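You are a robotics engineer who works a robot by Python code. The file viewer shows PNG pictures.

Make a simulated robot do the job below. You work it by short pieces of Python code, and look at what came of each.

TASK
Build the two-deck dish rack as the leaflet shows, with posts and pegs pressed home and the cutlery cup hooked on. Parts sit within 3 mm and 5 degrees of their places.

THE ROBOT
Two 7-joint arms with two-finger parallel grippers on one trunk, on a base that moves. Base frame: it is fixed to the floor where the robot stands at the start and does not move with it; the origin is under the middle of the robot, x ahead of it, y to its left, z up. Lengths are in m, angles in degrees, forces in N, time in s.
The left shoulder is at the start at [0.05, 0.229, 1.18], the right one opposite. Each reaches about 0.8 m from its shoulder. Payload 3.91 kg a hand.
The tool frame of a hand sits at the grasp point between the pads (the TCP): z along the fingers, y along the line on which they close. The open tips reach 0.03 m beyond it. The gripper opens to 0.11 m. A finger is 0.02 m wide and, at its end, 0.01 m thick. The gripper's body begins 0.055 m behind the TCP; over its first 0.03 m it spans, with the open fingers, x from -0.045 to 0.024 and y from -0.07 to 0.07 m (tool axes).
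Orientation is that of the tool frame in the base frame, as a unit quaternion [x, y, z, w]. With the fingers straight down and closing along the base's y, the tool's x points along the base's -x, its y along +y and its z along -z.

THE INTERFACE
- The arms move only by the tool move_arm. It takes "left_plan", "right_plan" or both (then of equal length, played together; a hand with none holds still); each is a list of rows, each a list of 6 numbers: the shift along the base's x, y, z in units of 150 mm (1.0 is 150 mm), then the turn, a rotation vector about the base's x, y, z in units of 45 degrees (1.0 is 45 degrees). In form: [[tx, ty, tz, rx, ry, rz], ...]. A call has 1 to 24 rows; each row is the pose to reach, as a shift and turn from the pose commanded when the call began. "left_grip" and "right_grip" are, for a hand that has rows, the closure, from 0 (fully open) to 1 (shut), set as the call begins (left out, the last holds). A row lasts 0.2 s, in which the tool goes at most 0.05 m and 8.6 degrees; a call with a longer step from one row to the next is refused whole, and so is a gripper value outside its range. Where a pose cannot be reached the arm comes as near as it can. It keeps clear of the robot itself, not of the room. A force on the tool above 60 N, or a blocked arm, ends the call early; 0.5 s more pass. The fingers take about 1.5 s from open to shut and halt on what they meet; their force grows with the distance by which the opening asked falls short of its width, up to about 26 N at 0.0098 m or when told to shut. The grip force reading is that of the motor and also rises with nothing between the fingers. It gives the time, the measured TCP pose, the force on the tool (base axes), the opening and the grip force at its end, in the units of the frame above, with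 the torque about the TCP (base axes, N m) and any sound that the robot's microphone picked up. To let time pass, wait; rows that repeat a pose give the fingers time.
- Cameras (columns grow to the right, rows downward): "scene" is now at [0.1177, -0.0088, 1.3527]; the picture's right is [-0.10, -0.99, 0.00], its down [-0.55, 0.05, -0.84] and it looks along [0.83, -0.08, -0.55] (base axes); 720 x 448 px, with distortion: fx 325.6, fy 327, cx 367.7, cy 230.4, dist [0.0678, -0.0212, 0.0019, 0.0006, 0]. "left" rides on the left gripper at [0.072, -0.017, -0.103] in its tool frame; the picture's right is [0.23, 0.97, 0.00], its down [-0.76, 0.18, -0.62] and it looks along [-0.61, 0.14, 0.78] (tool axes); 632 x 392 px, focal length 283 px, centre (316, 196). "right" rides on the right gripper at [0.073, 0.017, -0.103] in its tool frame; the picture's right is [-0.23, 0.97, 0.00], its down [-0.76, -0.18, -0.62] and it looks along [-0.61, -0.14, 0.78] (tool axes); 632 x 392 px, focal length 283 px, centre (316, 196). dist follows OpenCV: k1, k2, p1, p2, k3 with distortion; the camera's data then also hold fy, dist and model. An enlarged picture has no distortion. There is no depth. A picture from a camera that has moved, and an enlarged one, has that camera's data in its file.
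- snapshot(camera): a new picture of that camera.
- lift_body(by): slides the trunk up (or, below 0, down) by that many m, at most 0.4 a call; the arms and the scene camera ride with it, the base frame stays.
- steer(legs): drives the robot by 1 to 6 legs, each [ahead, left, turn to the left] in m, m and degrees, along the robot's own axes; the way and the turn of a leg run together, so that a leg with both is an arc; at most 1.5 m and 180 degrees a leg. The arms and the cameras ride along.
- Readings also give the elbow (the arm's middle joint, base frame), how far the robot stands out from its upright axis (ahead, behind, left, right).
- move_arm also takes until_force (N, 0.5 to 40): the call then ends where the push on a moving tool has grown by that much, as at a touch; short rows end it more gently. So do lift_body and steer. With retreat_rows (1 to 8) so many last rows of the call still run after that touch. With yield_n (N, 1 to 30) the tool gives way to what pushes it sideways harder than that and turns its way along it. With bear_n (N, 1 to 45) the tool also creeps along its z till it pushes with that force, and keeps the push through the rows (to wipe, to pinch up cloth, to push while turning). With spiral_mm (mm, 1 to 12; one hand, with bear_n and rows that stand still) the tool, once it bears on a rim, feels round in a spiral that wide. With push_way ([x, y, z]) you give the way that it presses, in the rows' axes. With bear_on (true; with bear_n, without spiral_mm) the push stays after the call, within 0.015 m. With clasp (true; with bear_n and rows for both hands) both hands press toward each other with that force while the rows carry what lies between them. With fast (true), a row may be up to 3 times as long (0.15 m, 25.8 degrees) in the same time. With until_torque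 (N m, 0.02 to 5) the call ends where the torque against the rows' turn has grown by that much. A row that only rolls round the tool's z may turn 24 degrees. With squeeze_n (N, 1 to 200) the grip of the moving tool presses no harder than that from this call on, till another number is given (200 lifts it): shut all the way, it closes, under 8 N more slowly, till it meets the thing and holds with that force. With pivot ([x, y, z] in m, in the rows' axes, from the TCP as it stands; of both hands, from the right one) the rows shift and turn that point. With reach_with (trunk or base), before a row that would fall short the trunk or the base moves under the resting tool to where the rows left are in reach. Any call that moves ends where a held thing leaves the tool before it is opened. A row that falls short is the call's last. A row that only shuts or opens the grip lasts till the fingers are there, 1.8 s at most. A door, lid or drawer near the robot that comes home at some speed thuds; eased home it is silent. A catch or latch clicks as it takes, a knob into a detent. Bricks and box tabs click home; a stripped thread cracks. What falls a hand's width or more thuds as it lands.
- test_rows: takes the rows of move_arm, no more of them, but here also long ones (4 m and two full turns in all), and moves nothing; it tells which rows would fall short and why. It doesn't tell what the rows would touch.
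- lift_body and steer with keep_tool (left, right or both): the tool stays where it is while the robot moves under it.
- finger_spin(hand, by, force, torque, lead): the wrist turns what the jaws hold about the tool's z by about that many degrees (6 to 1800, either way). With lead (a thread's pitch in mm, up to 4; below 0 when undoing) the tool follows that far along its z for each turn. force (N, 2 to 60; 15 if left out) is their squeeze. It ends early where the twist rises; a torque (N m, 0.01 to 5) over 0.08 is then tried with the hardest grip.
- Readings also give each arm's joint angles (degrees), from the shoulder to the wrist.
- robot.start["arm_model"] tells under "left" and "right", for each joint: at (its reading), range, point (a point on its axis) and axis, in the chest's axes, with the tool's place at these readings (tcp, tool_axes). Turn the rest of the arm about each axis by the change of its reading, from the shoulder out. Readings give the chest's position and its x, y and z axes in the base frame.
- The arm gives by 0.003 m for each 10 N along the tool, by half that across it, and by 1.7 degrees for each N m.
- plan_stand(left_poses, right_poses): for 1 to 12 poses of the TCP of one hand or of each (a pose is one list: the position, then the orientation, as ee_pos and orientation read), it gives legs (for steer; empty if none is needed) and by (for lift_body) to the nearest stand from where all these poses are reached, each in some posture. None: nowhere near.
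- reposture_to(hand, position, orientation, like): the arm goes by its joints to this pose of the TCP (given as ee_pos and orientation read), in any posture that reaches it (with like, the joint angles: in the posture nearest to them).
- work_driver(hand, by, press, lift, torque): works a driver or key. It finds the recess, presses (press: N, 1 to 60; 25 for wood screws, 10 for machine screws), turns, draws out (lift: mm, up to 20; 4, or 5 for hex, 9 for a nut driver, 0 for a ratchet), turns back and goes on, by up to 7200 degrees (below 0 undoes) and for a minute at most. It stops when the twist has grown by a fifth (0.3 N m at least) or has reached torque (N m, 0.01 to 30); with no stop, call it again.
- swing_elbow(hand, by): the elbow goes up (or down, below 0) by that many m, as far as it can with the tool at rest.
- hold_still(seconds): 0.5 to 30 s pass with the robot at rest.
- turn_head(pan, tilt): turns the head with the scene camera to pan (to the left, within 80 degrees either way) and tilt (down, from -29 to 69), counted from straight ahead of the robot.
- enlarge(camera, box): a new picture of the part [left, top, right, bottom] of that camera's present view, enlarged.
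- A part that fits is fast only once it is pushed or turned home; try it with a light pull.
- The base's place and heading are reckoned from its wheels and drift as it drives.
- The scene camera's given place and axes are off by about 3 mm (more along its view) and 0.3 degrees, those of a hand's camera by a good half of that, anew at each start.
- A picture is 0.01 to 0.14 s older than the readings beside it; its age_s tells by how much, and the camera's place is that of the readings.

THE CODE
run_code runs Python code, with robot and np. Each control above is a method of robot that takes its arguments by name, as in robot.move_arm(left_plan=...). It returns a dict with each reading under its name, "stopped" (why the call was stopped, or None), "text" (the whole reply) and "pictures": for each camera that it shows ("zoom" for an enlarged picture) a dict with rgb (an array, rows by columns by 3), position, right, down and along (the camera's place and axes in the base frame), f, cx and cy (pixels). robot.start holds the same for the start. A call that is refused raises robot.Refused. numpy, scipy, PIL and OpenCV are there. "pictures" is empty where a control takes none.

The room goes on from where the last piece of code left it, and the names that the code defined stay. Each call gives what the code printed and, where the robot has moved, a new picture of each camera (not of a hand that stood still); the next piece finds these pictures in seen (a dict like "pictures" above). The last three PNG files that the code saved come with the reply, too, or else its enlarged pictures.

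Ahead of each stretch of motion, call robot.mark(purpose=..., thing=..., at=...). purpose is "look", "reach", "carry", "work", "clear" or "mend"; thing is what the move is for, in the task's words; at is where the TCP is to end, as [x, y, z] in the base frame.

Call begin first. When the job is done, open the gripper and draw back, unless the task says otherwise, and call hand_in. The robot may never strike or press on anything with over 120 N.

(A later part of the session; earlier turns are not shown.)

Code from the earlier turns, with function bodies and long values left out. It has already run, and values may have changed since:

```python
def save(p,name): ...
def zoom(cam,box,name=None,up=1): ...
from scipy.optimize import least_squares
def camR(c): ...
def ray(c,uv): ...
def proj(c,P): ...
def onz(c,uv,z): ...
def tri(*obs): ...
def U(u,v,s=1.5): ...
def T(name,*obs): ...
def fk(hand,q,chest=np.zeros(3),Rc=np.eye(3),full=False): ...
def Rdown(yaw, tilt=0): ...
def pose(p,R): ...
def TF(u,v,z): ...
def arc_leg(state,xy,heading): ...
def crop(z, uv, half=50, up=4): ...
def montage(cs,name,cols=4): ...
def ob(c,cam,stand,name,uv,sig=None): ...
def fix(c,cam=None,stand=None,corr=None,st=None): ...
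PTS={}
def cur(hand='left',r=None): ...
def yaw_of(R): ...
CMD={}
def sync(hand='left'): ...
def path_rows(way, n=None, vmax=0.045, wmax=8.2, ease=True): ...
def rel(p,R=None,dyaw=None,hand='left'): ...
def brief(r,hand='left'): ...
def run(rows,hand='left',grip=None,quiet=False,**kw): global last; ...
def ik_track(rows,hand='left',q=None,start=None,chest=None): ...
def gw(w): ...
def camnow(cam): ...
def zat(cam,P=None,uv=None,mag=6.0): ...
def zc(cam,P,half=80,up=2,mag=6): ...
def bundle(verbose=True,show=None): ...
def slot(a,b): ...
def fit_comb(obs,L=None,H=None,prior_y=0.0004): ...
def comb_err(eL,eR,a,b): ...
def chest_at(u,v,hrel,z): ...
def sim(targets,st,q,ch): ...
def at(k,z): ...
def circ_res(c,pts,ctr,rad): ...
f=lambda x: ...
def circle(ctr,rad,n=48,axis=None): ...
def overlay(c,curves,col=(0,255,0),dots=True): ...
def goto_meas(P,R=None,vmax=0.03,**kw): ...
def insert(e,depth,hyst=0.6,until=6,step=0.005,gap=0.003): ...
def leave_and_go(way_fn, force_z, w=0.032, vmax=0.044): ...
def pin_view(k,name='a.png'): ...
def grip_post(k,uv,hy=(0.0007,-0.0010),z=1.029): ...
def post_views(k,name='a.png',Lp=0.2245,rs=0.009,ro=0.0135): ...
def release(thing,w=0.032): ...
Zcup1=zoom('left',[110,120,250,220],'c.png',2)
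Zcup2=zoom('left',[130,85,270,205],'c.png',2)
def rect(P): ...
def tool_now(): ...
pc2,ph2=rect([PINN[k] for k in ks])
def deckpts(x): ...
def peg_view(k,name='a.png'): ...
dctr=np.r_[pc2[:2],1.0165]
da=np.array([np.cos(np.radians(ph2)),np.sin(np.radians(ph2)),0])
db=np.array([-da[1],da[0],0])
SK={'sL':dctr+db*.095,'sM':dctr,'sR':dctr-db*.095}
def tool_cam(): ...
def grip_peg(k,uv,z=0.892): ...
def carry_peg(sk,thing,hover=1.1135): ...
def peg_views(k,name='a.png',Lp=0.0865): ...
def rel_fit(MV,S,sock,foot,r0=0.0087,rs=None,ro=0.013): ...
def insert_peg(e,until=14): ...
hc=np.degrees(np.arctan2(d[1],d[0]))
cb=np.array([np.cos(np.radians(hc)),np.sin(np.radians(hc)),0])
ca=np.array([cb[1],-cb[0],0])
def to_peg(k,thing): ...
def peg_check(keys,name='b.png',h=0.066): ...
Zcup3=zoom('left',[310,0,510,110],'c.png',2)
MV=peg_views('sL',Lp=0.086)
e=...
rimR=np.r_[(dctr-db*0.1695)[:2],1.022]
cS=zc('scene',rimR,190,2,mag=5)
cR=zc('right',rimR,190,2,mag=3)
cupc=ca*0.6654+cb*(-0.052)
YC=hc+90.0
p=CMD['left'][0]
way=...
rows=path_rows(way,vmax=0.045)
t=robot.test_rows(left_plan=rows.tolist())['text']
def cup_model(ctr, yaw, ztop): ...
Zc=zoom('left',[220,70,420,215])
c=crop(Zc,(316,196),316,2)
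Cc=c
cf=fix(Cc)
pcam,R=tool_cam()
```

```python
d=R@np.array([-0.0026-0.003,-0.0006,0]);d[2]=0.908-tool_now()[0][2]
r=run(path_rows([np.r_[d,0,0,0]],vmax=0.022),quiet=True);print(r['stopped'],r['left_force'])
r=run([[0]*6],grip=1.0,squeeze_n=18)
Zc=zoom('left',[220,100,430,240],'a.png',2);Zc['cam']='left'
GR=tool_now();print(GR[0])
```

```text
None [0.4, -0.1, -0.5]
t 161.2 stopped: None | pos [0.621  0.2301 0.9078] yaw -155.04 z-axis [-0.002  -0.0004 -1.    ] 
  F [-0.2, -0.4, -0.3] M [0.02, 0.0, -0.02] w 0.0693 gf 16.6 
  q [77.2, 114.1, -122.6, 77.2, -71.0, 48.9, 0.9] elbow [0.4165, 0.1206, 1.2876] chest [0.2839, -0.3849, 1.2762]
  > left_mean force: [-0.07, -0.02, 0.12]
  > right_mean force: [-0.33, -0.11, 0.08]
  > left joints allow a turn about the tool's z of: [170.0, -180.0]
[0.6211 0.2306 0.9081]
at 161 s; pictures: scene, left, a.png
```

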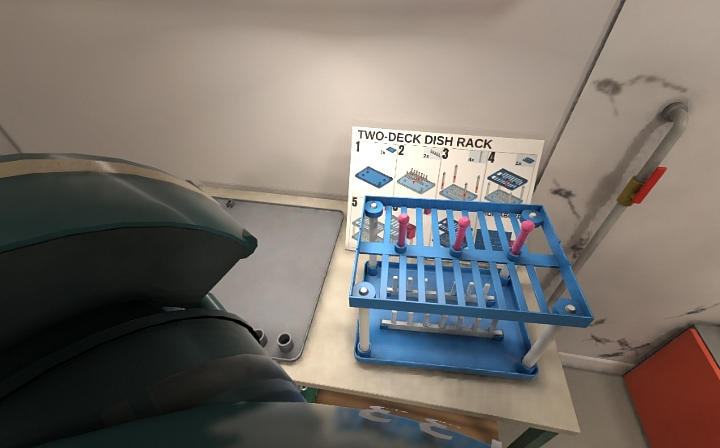

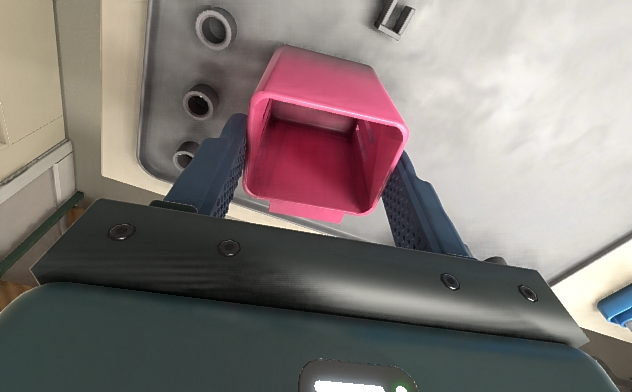

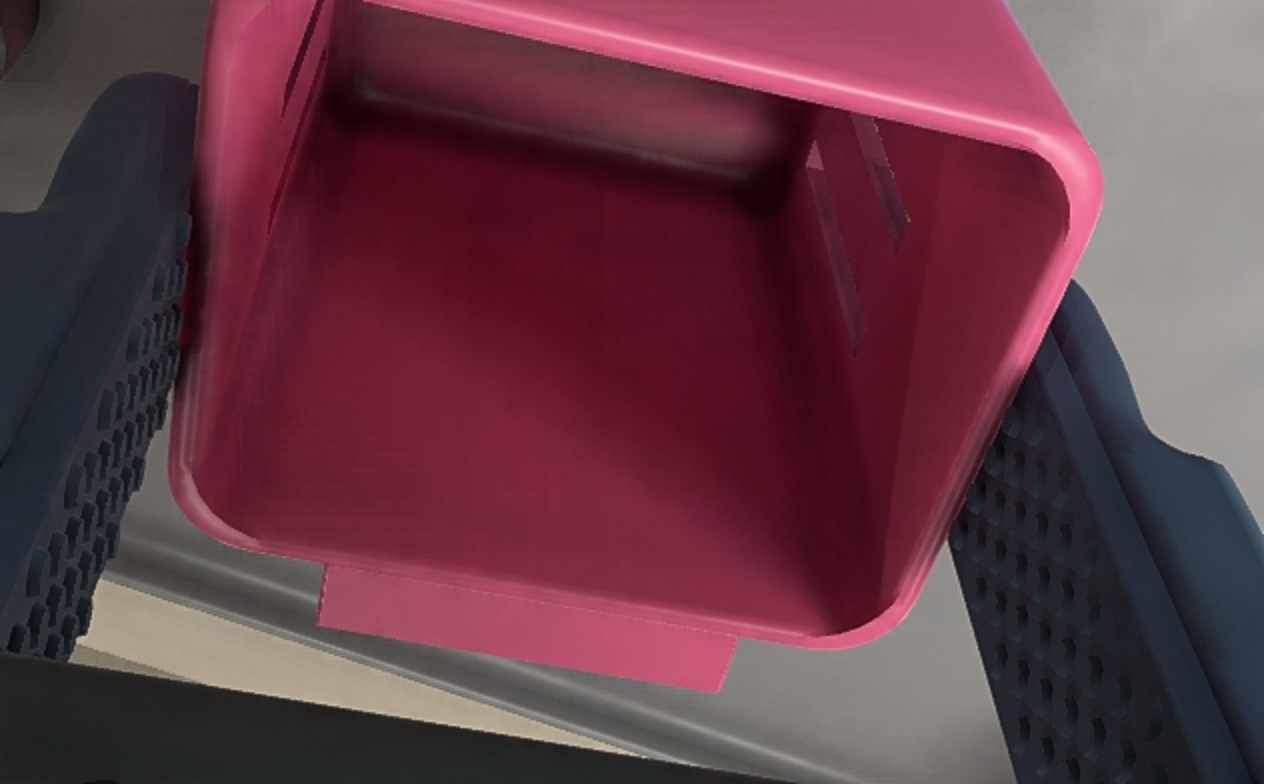

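```python
def hook_in_tool(Zc,uvs):
    cf=fix(Zc);pcam,R=tool_cam()
    def pts(z): 
        out=[]
        for uv in uvs:
            o,d=ray(cf,uv);o=R.T@(o-pcam);d=R.T@d;out.append(o+d*(z-o[2])/d[2])
        return np.array(out)
    s=least_squares(lambda z:[(np.linalg.norm(pts(z[0])[0]-pts(z[0])[1])-.04)*1e3,(np.linalg.norm(pts(z[0])[2]-pts(z[0])[3])-.04)*1e3,(z[0]-0.010)*1e3/8],[.01],x_scale=1e-3)
    print('hook in tool mm\n',(pts(s.x[0])*1e3).round(2));return pts(s.x[0])
HK=hook_in_tool(Zc,[U(318,625,2),U(718,692,2),U(326,565,2),U(738,636,2)])
xw=HK[2:,0].mean();yw=HK[:,1].mean()
CMD['left']=tool_now();p=CMD['left'][0]
YD=ph2+90;Rd=Rdown(YD)
def cup_tcp(gap,z): 
    w=dctr-db*(0.171+gap);P=w-Rd@[xw,yw,0];P[2]=z;return P
way=[rel(p+[0,0,0.04],dyaw=0),rel(TF(0.672,0.03,1.04),R=Rdown(192)),rel(TF(0.668,-0.2,1.15),R=Rdown(155)),rel(TF(0.618,-0.42,1.158),R=Rdown(120)),rel(TF(0.63,-0.66,1.158),R=Rdown(108)),rel(cup_tcp(0.025,1.15)-da*0.025,R=Rd),rel(cup_tcp(0.012,1.10),R=Rd),rel(cup_tcp(0.005,1.059),R=Rd)]
rows=path_rows(way,vmax=0.049);print(len(rows))
tr=ik_track(rows)
for q,e_,err in tr[::3]+tr[-1:]: print(q.round(0),e_,round(err,4))
for row in rows:
    P=p+row[:3]*.15;dp=min(np.linalg.norm((P-SK[k])[:2]) for k in SK)
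    print('%.3f %.3f bot %.3f peg %.3f'%((P-dctr)@da,(P-dctr)@db,P[2]-0.104,dp),end=' | ')
```

```text
hook in tool mm
 [[-33.16 -19.34  11.9 ]
 [-32.9   20.61  11.9 ]
 [-25.55 -19.58  11.9 ]
 [-25.26  20.38  11.9 ]]
25
[  75.  117. -117.   79.  -73.   52.    2.] [0.4077 0.1193 1.2991] 0.0
[ 67. 125. -92.  95. -79.  69.   1.] [0.3748 0.1115 1.3373] 0.0
[ 65. 123. -72. 113. -79.  82.   4.] [0.3867 0.1109 1.3464] 0.0
[ 64. 109. -56. 126. -78.  93.  12.] [0.4582 0.1136 1.3231] 0.0
[ 66.  79. -48. 131. -81. 107.  20.] [0.5938 0.0628 1.2583] 0.0
[ 73.  46. -56. 120. -89. 115.  27.] [ 0.6974 -0.073   1.2227] 0.0
[ 80.  22. -64.  92. -99. 113.  16.] [ 0.7225 -0.2027  1.2353] 0.0
[  88.   -1.  -69.   44. -107.  103.   -9.] [ 0.6947 -0.3251  1.2728] 0.0
[  79.    5.  -72.   50. -109.   96.   -9.] [ 0.702  -0.2972  1.2249] 0.0
[  79.    5.  -72.   50. -109.   96.   -9.] [ 0.702  -0.2972  1.2249] 0.0
0.012 0.619 bot 0.825 peg 0.524 | 0.012 0.616 bot 0.863 peg 0.521 | 0.018 0.594 bot 0.904 peg 0.499 | 0.023 0.563 bot 0.939 peg 0.468 | 0.024 0.526 bot 0.969 peg 0.432 | 0.024 0.487 bot 0.994 peg 0.392 | 0.021 0.444 bot 1.016 peg 0.350 | 0.017 0.401 bot 1.033 peg 0.306 | 0.008 0.356 bot 1.044 peg 0.261 | -0.004 0.311 bot 1.048 peg 0.216 | -0.017 0.268 bot 1.050 peg 0.174 | -0.030 0.225 bot 1.052 peg 0.134 | -0.044 0.180 bot 1.053 peg 0.096 | -0.057 0.135 bot 1.054 peg 0.070 | -0.069 0.089 bot 1.054 peg 0.069 | -0.075 0.042 bot 1.054 peg 0.086 | -0.076 -0.005 bot 1.054 peg 0.076 | -0.073 -0.052 bot 1.054 peg 0.085 | -0.068 -0.099 bot 1.054 peg 0.069 | -0.060 -0.146 bot 1.054 peg 0.079 | -0.045 -0.190 bot 1.051 peg 0.106 | -0.018 -0.221 bot 1.040 peg 0.127 | 0.000 -0.209 bot 0.999 peg 0.114 | 0.001 -0.203 bot 0.969 peg 0.108 | 0.001 -0.201 bot 0.955 peg 0.106 |
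at 161 s; pictures: none, as the robot has not moved
```

```python
way=[rel(p+[0,0,0.035],dyaw=0),rel(TF(0.672,0.02,1.04),R=Rdown(190)),rel(TF(0.665,-0.22,1.143),R=Rdown(152)),rel(TF(0.618,-0.42,1.15),R=Rdown(120)),rel(TF(0.63,-0.66,1.15),R=Rdown(108)),rel(cup_tcp(0.02,1.142)-da*0.02,R=Rd),rel(cup_tcp(0.011,1.10),R=Rd),rel(cup_tcp(0.005,1.061),R=Rd)]
rows=path_rows(way,vmax=0.0495);print(len(rows))
print((p+rows[-6:,:3]*.15-dctr)@np.array([da,db,[0,0,1]]).T)
t=robot.test_rows(left_plan=rows[:24].tolist())['text'];print(t);assert t.startswith('every row') and len(rows)<=24
robot.mark(purpose='carry',thing='cutlery cup',at=list(cup_tcp(0.001,1.037)))
r=run(rows)
Zc=zoom('left',[190,110,460,280],'a.png',2);Zc['cam']='left'
cS=zc('scene',rimR+[0,0,0.012],200,2,mag=6);save(cS,'b.png')
cR=zc('right',rimR-db*.012+[0,0,0.0],190,2,mag=3);save(cR,'c.png')
```

```text
24
[[-0.0642 -0.1266  0.1335]
 [-0.0488 -0.1723  0.132 ]
 [-0.0244 -0.2134  0.1271]
 [-0.0004 -0.2088  0.0897]
 [ 0.0013 -0.2032  0.0589]
 [ 0.0005 -0.2014  0.0445]]
every row is in reach
t 166.5 stopped: None | pos [ 0.8502 -0.558   1.0604] yaw 106.83 z-axis [ 0.0032 -0.0024 -1.    ] 
  F [0.0, 0.5, -0.2] M [0.0, 0.01, 0.01] w 0.0692 gf 16.9 
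  q [84.7, 5.9, -85.1, 49.9, -97.0, 89.9, -7.7] elbow [0.7063, -0.2931, 1.2544] chest [0.2846, -0.3837, 1.2803]
  > left joints allow a turn about the tool's z of: [160.0, -180.0]
at 166 s; pictures: scene, left, a.png, b.png, c.png
```

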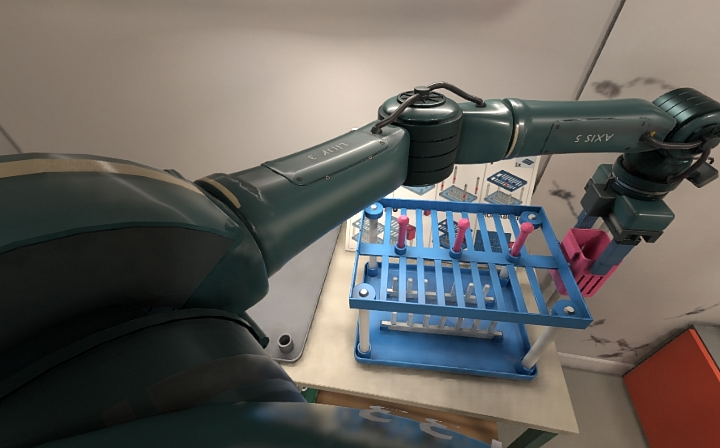

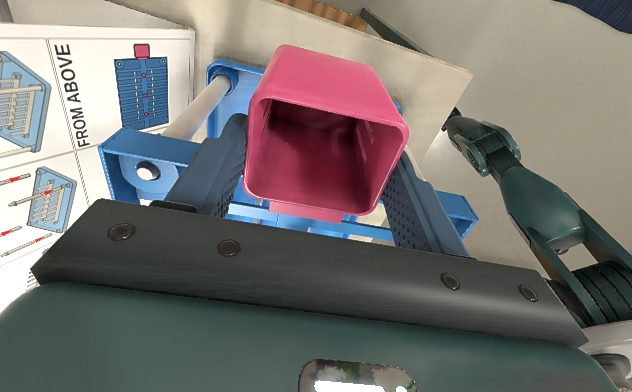

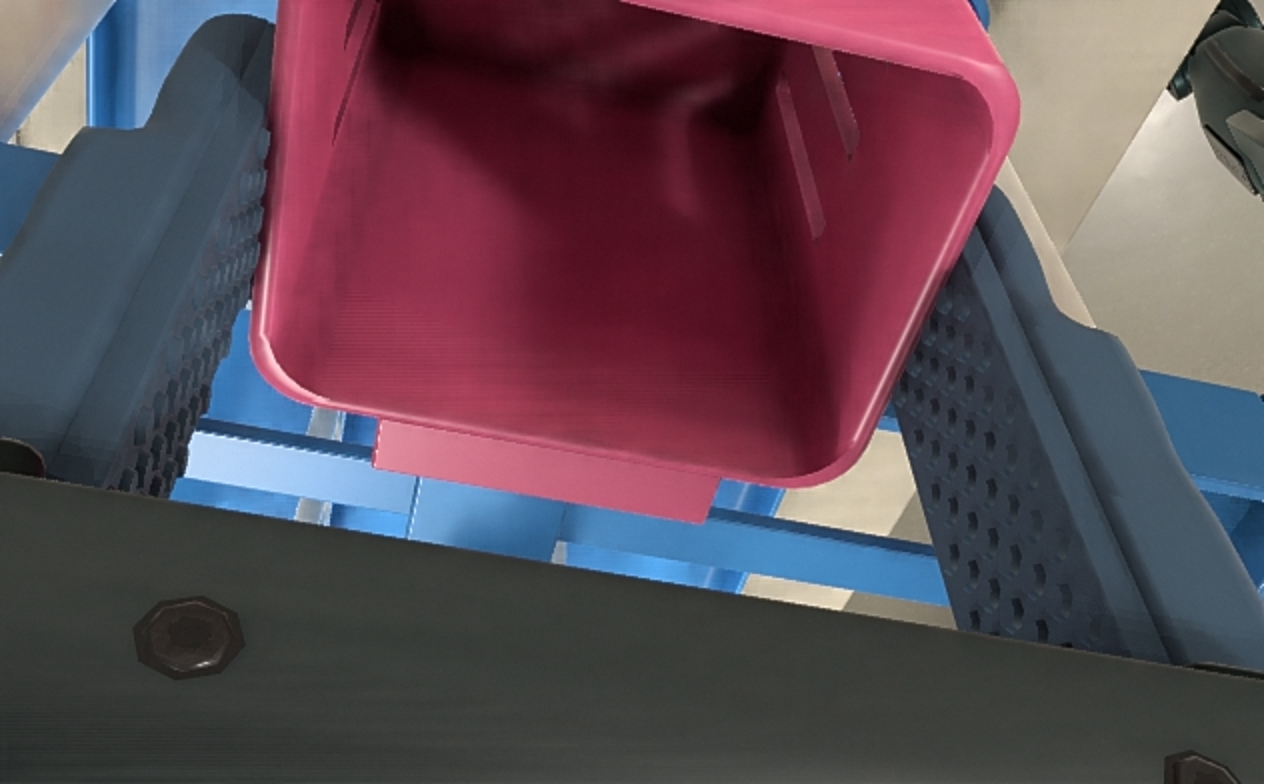

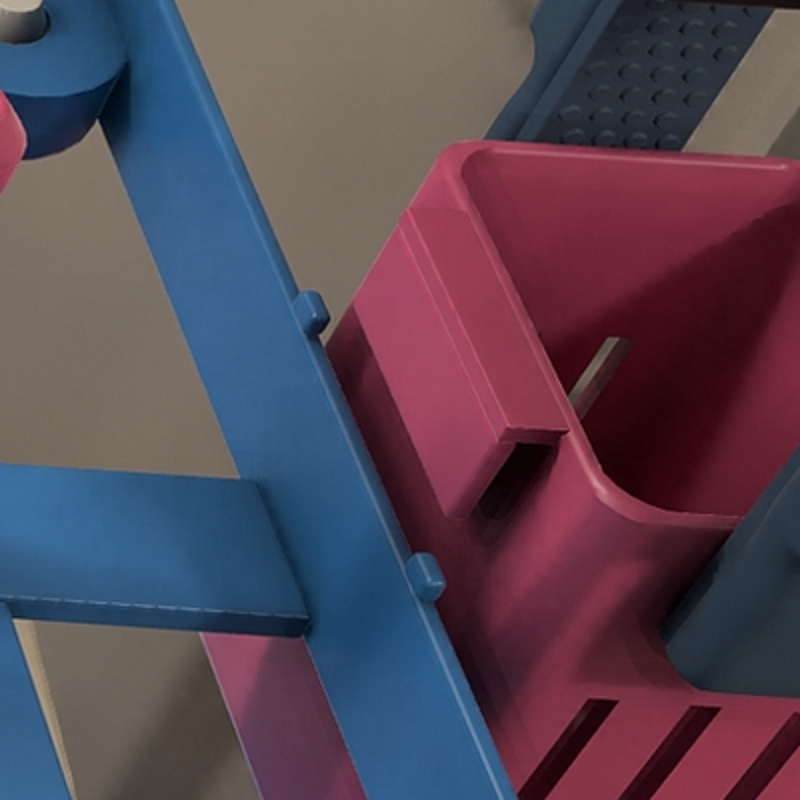

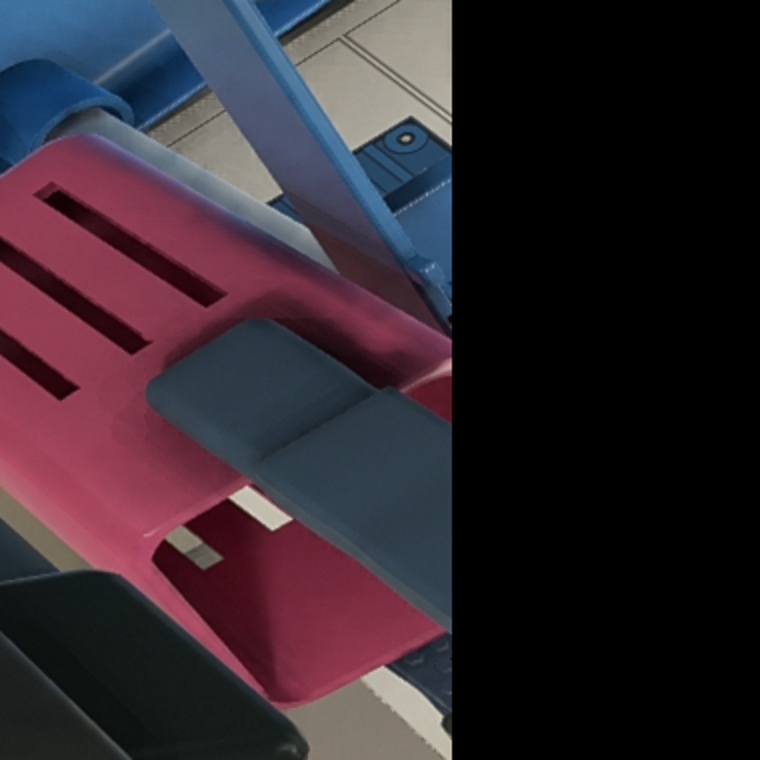

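```python
cF=np.r_[(dctr-db*0.171+da*0.121)[:2],1.022];cN=np.r_[(dctr-db*0.171-da*0.121)[:2],1.022]
MQ=montage([zc('left',cF,80,3),zc('left',cN,80,3),zc('scene',cF,80,3),zc('scene',cN,80,3)],'a.png',2)
```

```text
at 166 s; pictures: a.png
```

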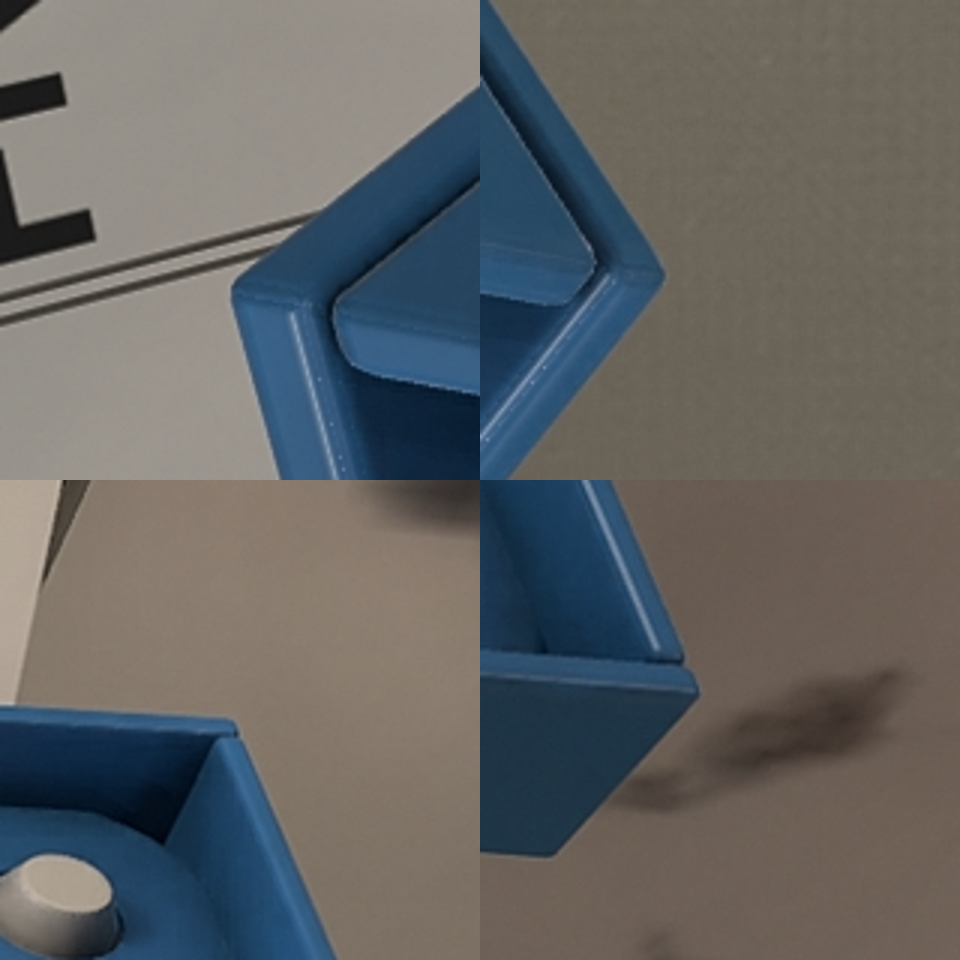

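```python
f=fix
PF,e1=tri((f(MQ[0]),(230,290)),(f(MQ[2]),(235,719)));PN,e2=tri((f(MQ[1]),(668,275)),(f(MQ[3]),(702,688)))
print(PF,e1,PN,e2,np.linalg.norm(PF-PN))
ra=(PF-PN);ra[2]=0;ra/=np.linalg.norm(ra);rb=np.array([-ra[1],ra[0],0]);ro=(PF+PN)/2
print('rim heading',np.degrees(np.arctan2(ra[1],ra[0])))
def rl(P): return (np.array([(P-ro)@ra,(P-ro)@rb,P[2]-ro[2]])*1e3).round(2)
HP={}
for n,a_,b_ in [('outer far',U(373,467,2),(409,207)),('outer near',U(703,523,2),(510,428)),('inner near',U(721,479,2),(569,431)),('inner far',U(380,420,2),(465,210))]:
    P,e_=tri((f(Zc),a_),(f(cS),b_));HP[n]=P;print(n,rl(P),e_)
cs=f(cS)
def onplane(c,uv,P0,n):
    o,d=ray(c,uv);return o+d*((P0-o)@n)/(d@n)
Pn=HP['outer near']
for n,uv in [('lip bottom outer',(448,517)),('lip bottom inner',(467,518)),('under top, lip side',(518,443)),('under top, wall side',(558,445))]: print(n,rl(onplane(cs,uv,Pn,ra)))
for n,uv in [('nub far',(316,303)),('nub near',(430,566))]: print(n,rl(onplane(cs,uv,ro+rb*.0015,rb)))
for uv in [(195,50),(283,260),(380,470),(510,775)]: print('rim outer edge',rl(onz(cs,uv,ro[2])))
for uv in [(178,50),(266,260),(360,470),(488,775)]: print('rim inner edge',rl(onz(cs,uv,ro[2])))
```

```text
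[ 0.9567 -0.4921  1.0229] [0.47, 0.47] [ 0.7276 -0.5622  1.0232] [0.07, 0.07] 0.23958399792005675
rim heading 16.99383409518693
outer far [19.53  0.08 28.04] [0.38, 0.38]
outer near [-20.24   0.17  27.76] [0.44, 0.44]
inner near [-20.24  -7.16  27.86] [0.37, 0.37]
inner far [19.62 -7.23 28.13] [0.44, 0.44]
lip bottom outer [-20.24  -0.06   9.48]
lip bottom inner [-20.24  -2.46   9.54]
under top, lip side [-20.24  -2.51  24.58]
under top, wall side [-20.24  -7.44  24.72]
nub far [23.4   1.5   4.22]
nub near [-24.54   1.5    4.37]
rim outer edge [80.15  0.37  0.  ]
rim outer edge [35.93  0.62  0.  ]
rim outer edge [-3.83 -0.38  0.  ]
rim outer edge [-55.22  -0.29   0.  ]
rim inner edge [79.91  2.94  0.  ]
rim inner edge [35.7   3.06  0.  ]
rim inner edge [-4.08  2.34  0.  ]
rim inner edge [-55.48   2.51   0.  ]
at 166 s; pictures: none, as the robot has not moved
```

```python
d=rb*0.0065-ra*0.0002
r=run([np.r_[(d*k+[0,0,-z])/.15,0,0,0] for k,z in [(0.45,0.001),(0.85,0.003),(1,0.0055)]],until_force=2.5)
cS=zc('scene',rimR+[0,0,0.012],200,2,mag=6);save(cS,'b.png')
Zc=zoom('left',[190,110,460,280],'a.png',2);Zc['cam']='left'
MQ=montage([zc('left',cF,80,3),zc('left',cN,80,3),zc('scene',cF,80,3),zc('scene',cN,80,3)],'c.png',2)
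```

```text
t 167.5 stopped: None | pos [ 0.8492 -0.5511  1.0553] yaw 106.99 z-axis [ 0.0032 -0.0024 -1.    ] 
  F [0.4, -1.5, 0.6] M [0.0, 0.02, -0.02] w 0.0692 gf 16.5 
  q [84.2, 7.5, -85.2, 52.3, -97.1, 89.5, -6.9] elbow [0.7078, -0.2859, 1.25] chest [0.2845, -0.3839, 1.2803]
  > left joints allow a turn about the tool's z of: [160.0, -180.0]
at 167 s; pictures: scene, left, b.png, a.png, c.png
```

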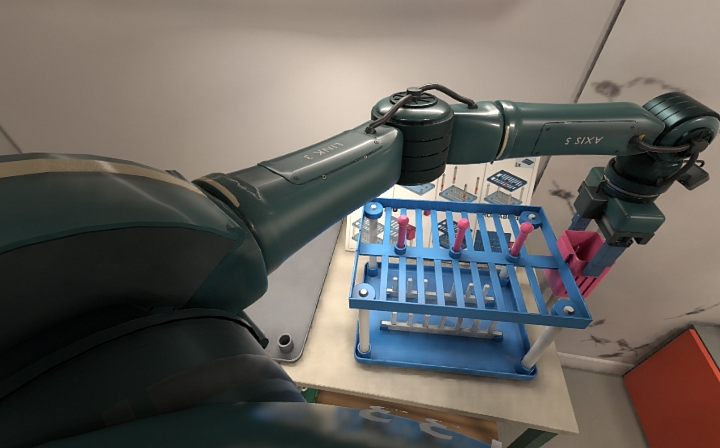

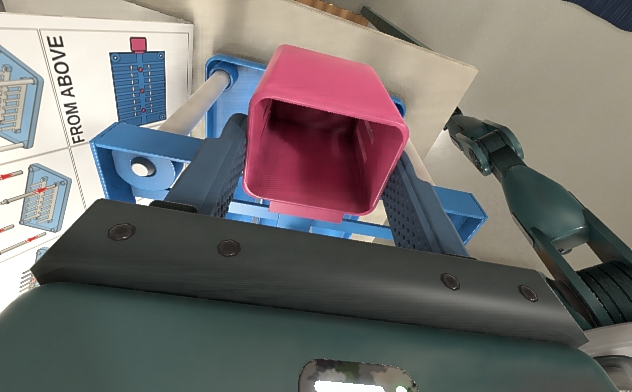

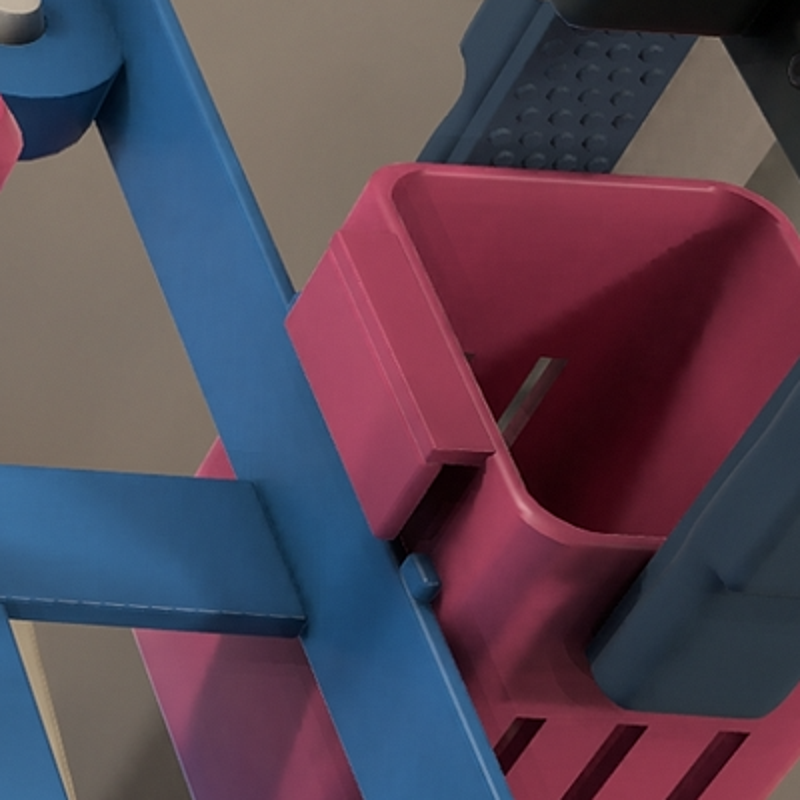

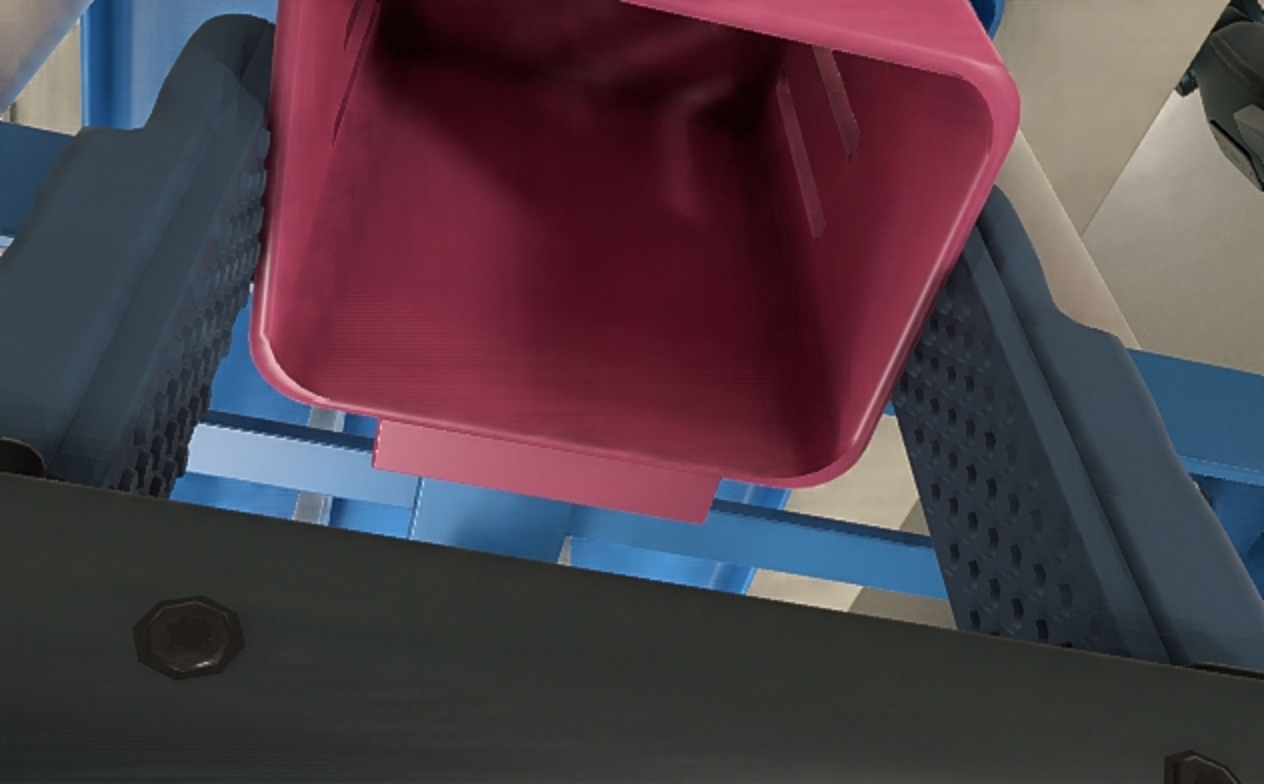

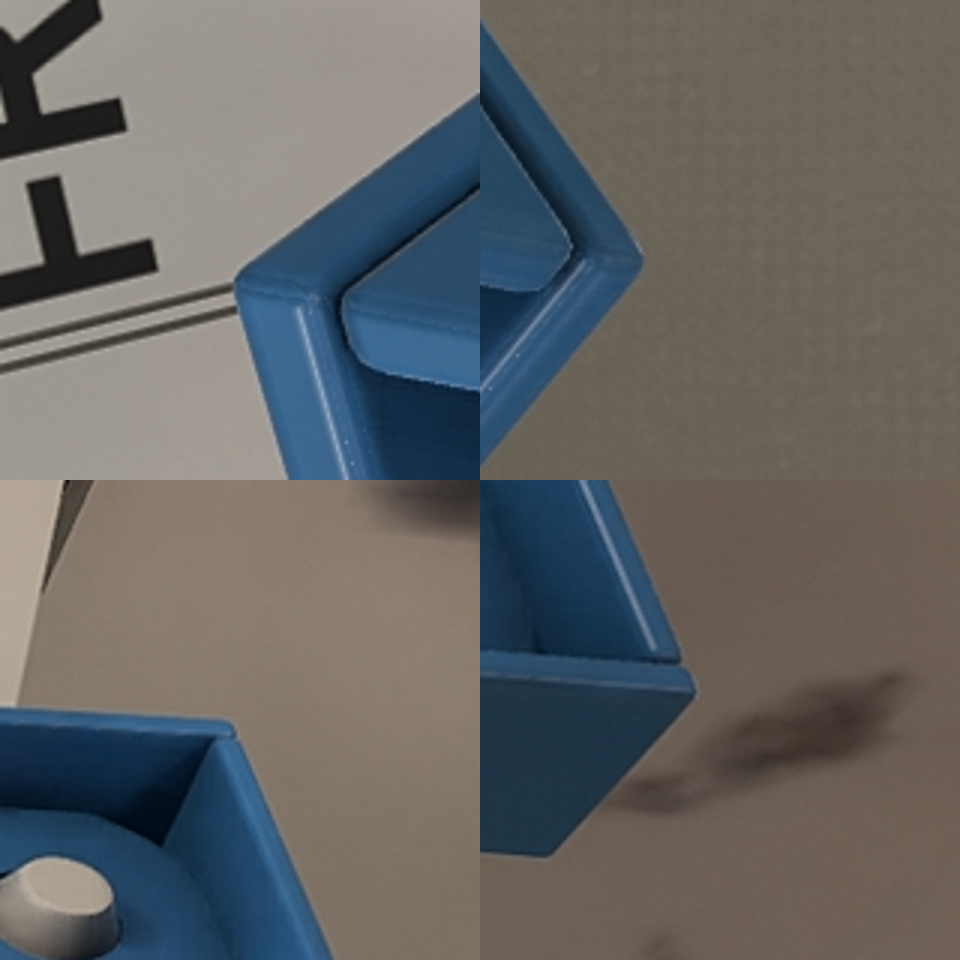

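```python
PF,e1=tri((f(MQ[0]),(234,287)),(f(MQ[2]),(232,721)));PN,e2=tri((f(MQ[1]),(646,259)),(f(MQ[3]),(699,689)))
ro=(PF+PN)/2;out=[]
for n,a_,b_ in [('outer far',U(373,467,2),(338,229)),('outer near',U(703,523,2),(435,449)),('inner near',U(721,479,2),(494,452)),('inner far',U(380,420,2),(394,232))]:
    P,e_=tri((f(Zc),a_),(f(cS),b_));out.append(rl(P));print(n,rl(P),e_)
out=np.array(out);gap=-out[2:,1].mean();print('gap',gap,'along',out[:,0].mean())
assert -0.4<gap<1.6
d=rb*(gap-0.6)*1e-3*0.7
robot.mark(purpose='carry',thing='cutlery cup',at=list(cur()[0]-[0,0,0.019]))
pb=tool_now()[0]
r=run([np.r_[(d+[0,0,-z])/.15,0,0,0] for z in [0.002,0.005,0.009,0.013,0.016,0.018,0.020,0.022,0.024]],until_force=3)
print((tool_now()[0]-pb)*1e3)
cS=zc('scene',rimR+[0,0,0.0],200,2,mag=6);save(cS,'b.png')
```

```text
outer far [19.9   6.59 22.89] [0.16, 0.16]
outer near [-19.85   6.59  22.64] [0.26, 0.26]
inner near [-19.84  -0.79  22.78] [0.22, 0.22]
inner far [19.98 -0.76 23.01] [0.23, 0.23]
gap 0.775 along 0.04749999999999943
t 169.7 stopped: stopped in row 8 (left hand): the force on the tool changed by as much as was asked; the commanded pose now lies on the row's line, as far along as the tool got | pos [ 0.8481 -0.5515  1.0361] yaw 106.83 z-axis [ 0.0016 -0.0012 -1.    ] 
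  F [-0.5, -0.4, 1.2] M [0.01, -0.03, 0.02] w 0.0692 gf 17.1 
  q [82.4, 7.2, -86.0, 51.5, -97.8, 87.7, -7.2] elbow [0.7047, -0.2864, 1.2385] chest [0.2845, -0.3838, 1.2803]
  > left joints allow a turn about the tool's z of: [160.0, -180.0]
  > stopped in row 8 (left hand): the force on the tool changed by as much as was asked; the commanded pose now lies on the row's line, as far along as the tool got
[ -1.0868   0.1679 -19.3946]
at 170 s; pictures: scene, left, b.png
```

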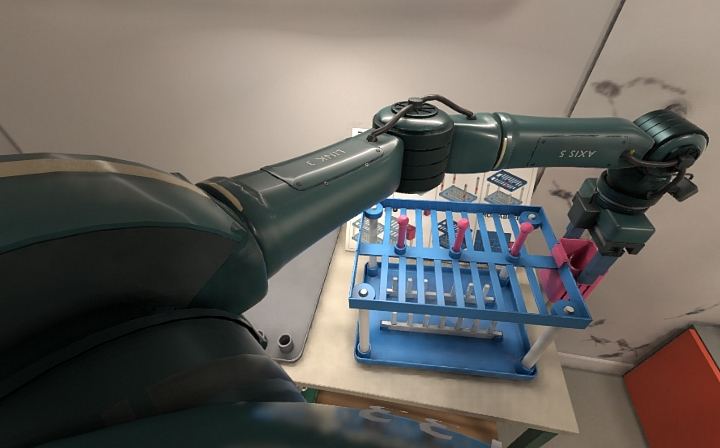

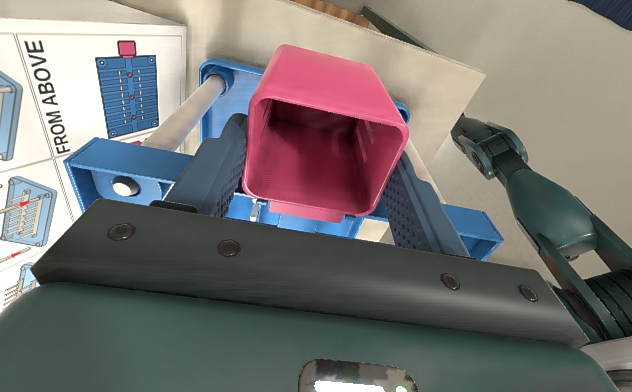

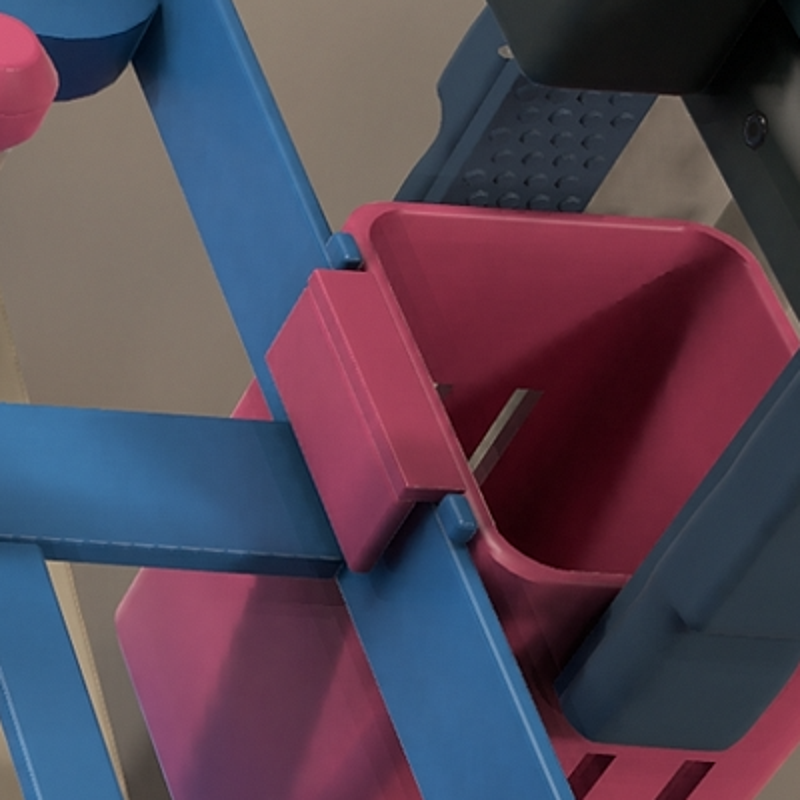

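```python
p=cur()[0];end=p+[0,0,0.11]-rb*0.015-ra*0.04
robot.mark(purpose='clear',thing='cutlery cup',at=list(end))
r=run([[0]*6],grip=gw(0.096),quiet=True);print(r['left_gripper_width'],r['stopped'],r['text'].count('heard'))
CMD['left']=tool_now();p=CMD['left'][0]
rows=path_rows([rel(p+[0,0,0.045],dyaw=0),rel(end,dyaw=0)],vmax=0.035)
print(robot.test_rows(left_plan=rows.tolist())['text'])
r=run(rows,grip=0.0)
cS=zc('scene',rimR-rb*0.015+[0,0,-0.02],220,2,mag=4.5);save(cS,'a.png')
Zr=zoom('right',[500,0,632,190],'b.png',2);Zr['cam']='right'
Zc=zoom('left',[180,20,480,220],'c.png',2);Zc['cam']='left'
```

```text
0.0962 None 0
every row is in reach
t 171.9 stopped: None | pos [ 0.8128 -0.5768  1.1458] yaw 106.83 z-axis [ 0.0028  0.0004 -1.    ] 
  F [-0.3, 0.7, 0.3] M [0.03, -0.02, -0.02] w 0.1102 gf 0.0 
  q [92.3, 4.6, -82.0, 55.6, -92.9, 98.1, -0.6] elbow [0.7055, -0.2988, 1.2967] chest [0.2845, -0.3838, 1.2803]
  > left joints allow a turn about the tool's z of: [170.0, -170.0]
at 172 s; pictures: scene, left, a.png, b.png, c.png
```

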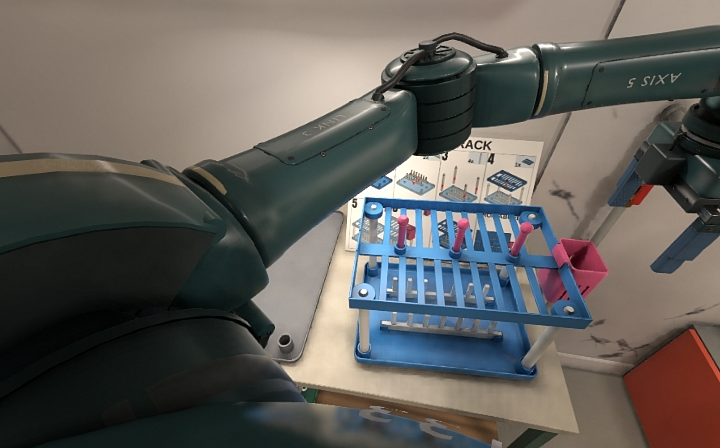

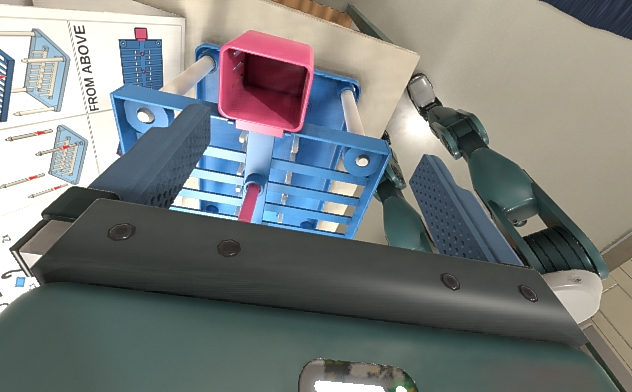

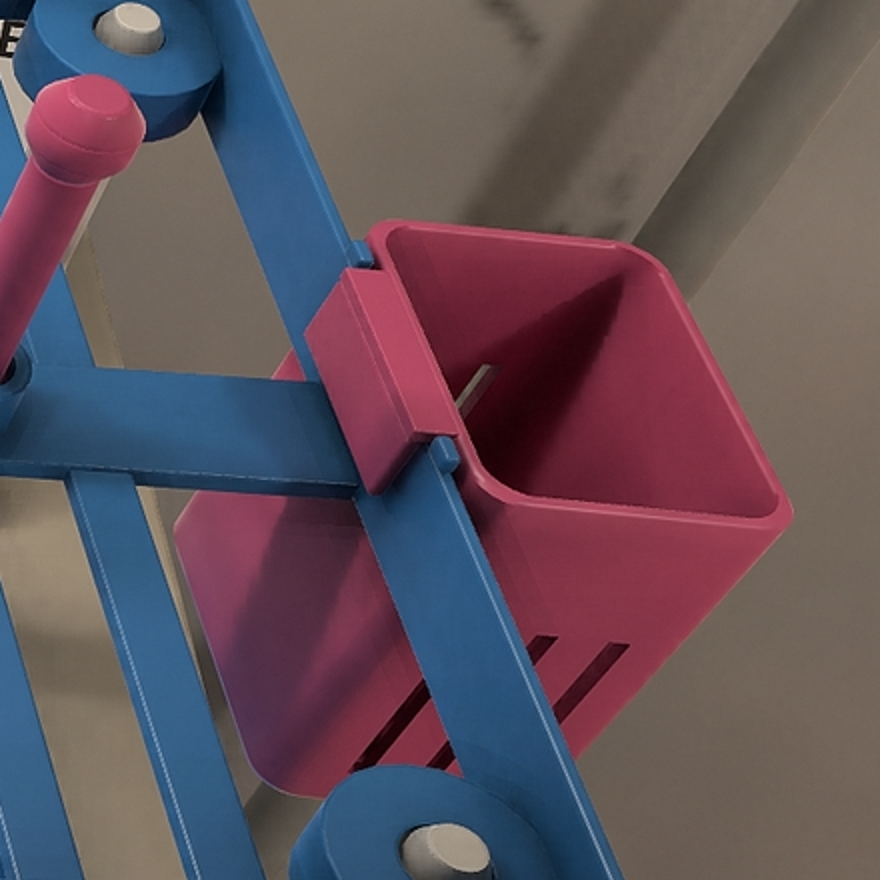

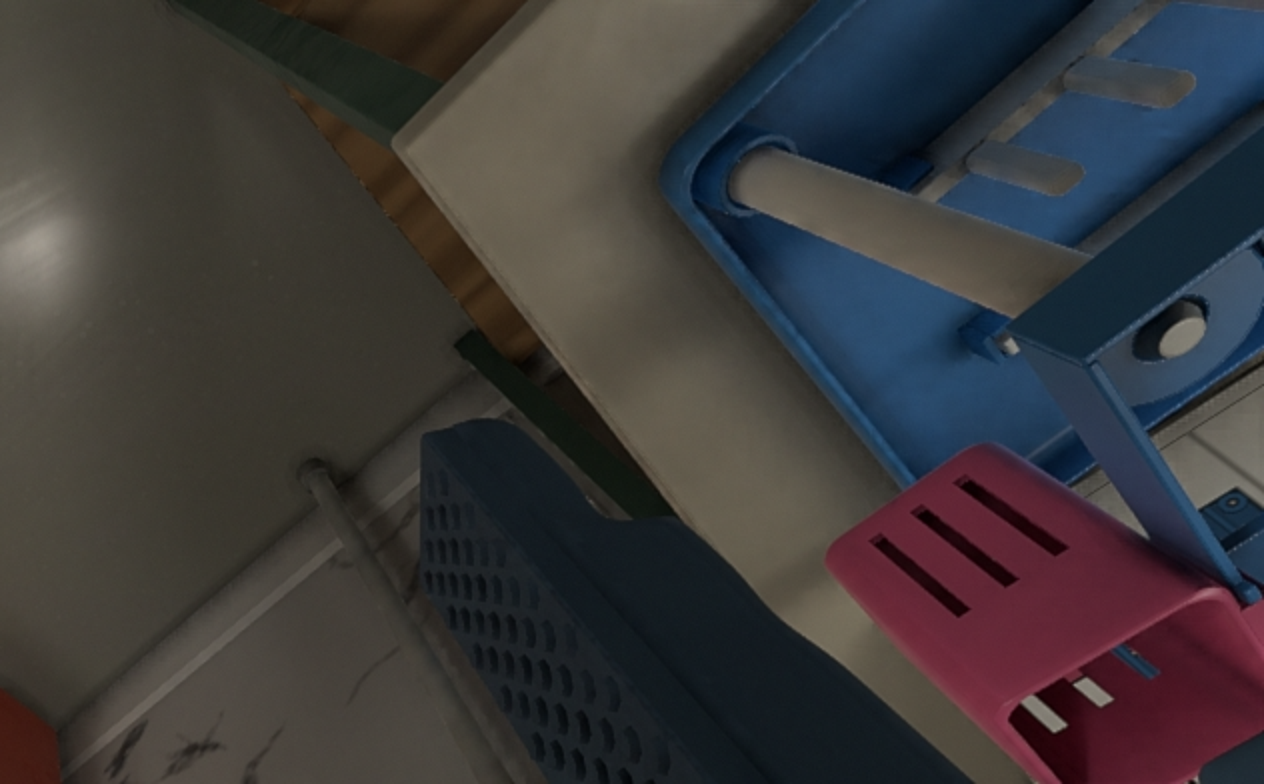

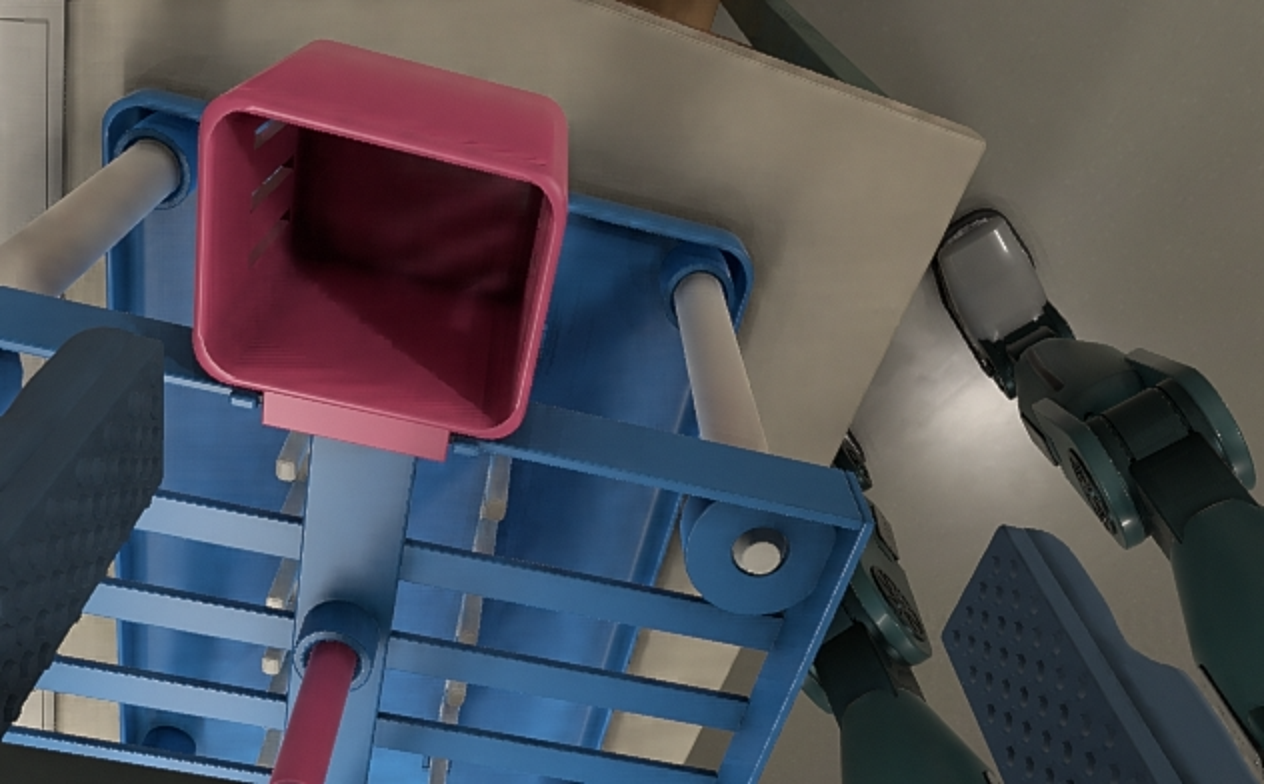

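```python
P0=ro-ra*0.035
for c,a_,b_,n in [(f(Zr),U(877,540,2),U(964,612,2),'slot1'),(f(Zr),U(920,510,2),U(1012,582,2),'slot2'),(f(Zr),U(962,481,2),U(1063,551,2),'slot3')]:
    A_,B_=rl(onplane(c,a_,P0,ra)),rl(onplane(c,b_,P0,ra));print(n,A_,B_,'lean %.1f'%np.degrees(np.arctan2(B_[1]-A_[1],B_[2]-A_[2])))
A_,B_=rl(onplane(f(cS),(520,504),P0,ra)),rl(onplane(f(cS),(750,528),P0,ra));print('top edge',A_,B_,'slope %.1f'%np.degrees(np.arctan2(B_[2]-A_[2],A_[1]-B_[1])))
for n,a_,b_ in [('outer far',U(263,423,2),(346,268)),('outer near',U(444,461,2),(415,433)),('inner near',U(451,431,2),(458,434))]:
    P,e_=tri((f(Zc),a_),(f(cS),b_));print(n,rl(P),e_)
for n,a_,b_ in [('nub far',U(243,402,2),(362,248)),('nub near',U(466,449,2),(446,448))]:
    P,e_=tri((f(Zc),a_),(f(cS),b_));print(n,rl(P),e_)
zoom('scene',[340,185,620,390],'a.png',1.8)
montage([zc('scene',PTS[k]+[0,0,0.008],110,2) for k in('cNLe','cNRe','cFLe','cFRe')],'b.png',4)
peg_check(['sL','sM','sR'],name='c.png',h=0.067);
```

```text
slot1 [-35.   -38.98 -80.28] [-35.   -40.72 -34.88] lean -2.2
slot2 [-35.   -25.42 -79.92] [-35.   -27.63 -34.25] lean -2.8
slot3 [-35.   -12.7  -79.46] [-35.   -14.46 -33.35] lean -2.2
top edge [-35.    -7.82   2.48] [-35.   -47.37   0.44] slope -3.0
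outer far [18.94  6.5   4.26] [0.56, 0.56]
outer near [-20.63   6.51   3.93] [0.78, 0.78]
inner near [-20.77  -0.88   4.27] [0.49, 0.49]
nub far [23.42  2.4   5.04] [0.3, 0.3]
nub near [-24.6    2.48   4.56] [0.43, 0.43]
at 172 s; pictures: a.png, b.png, c.png
```

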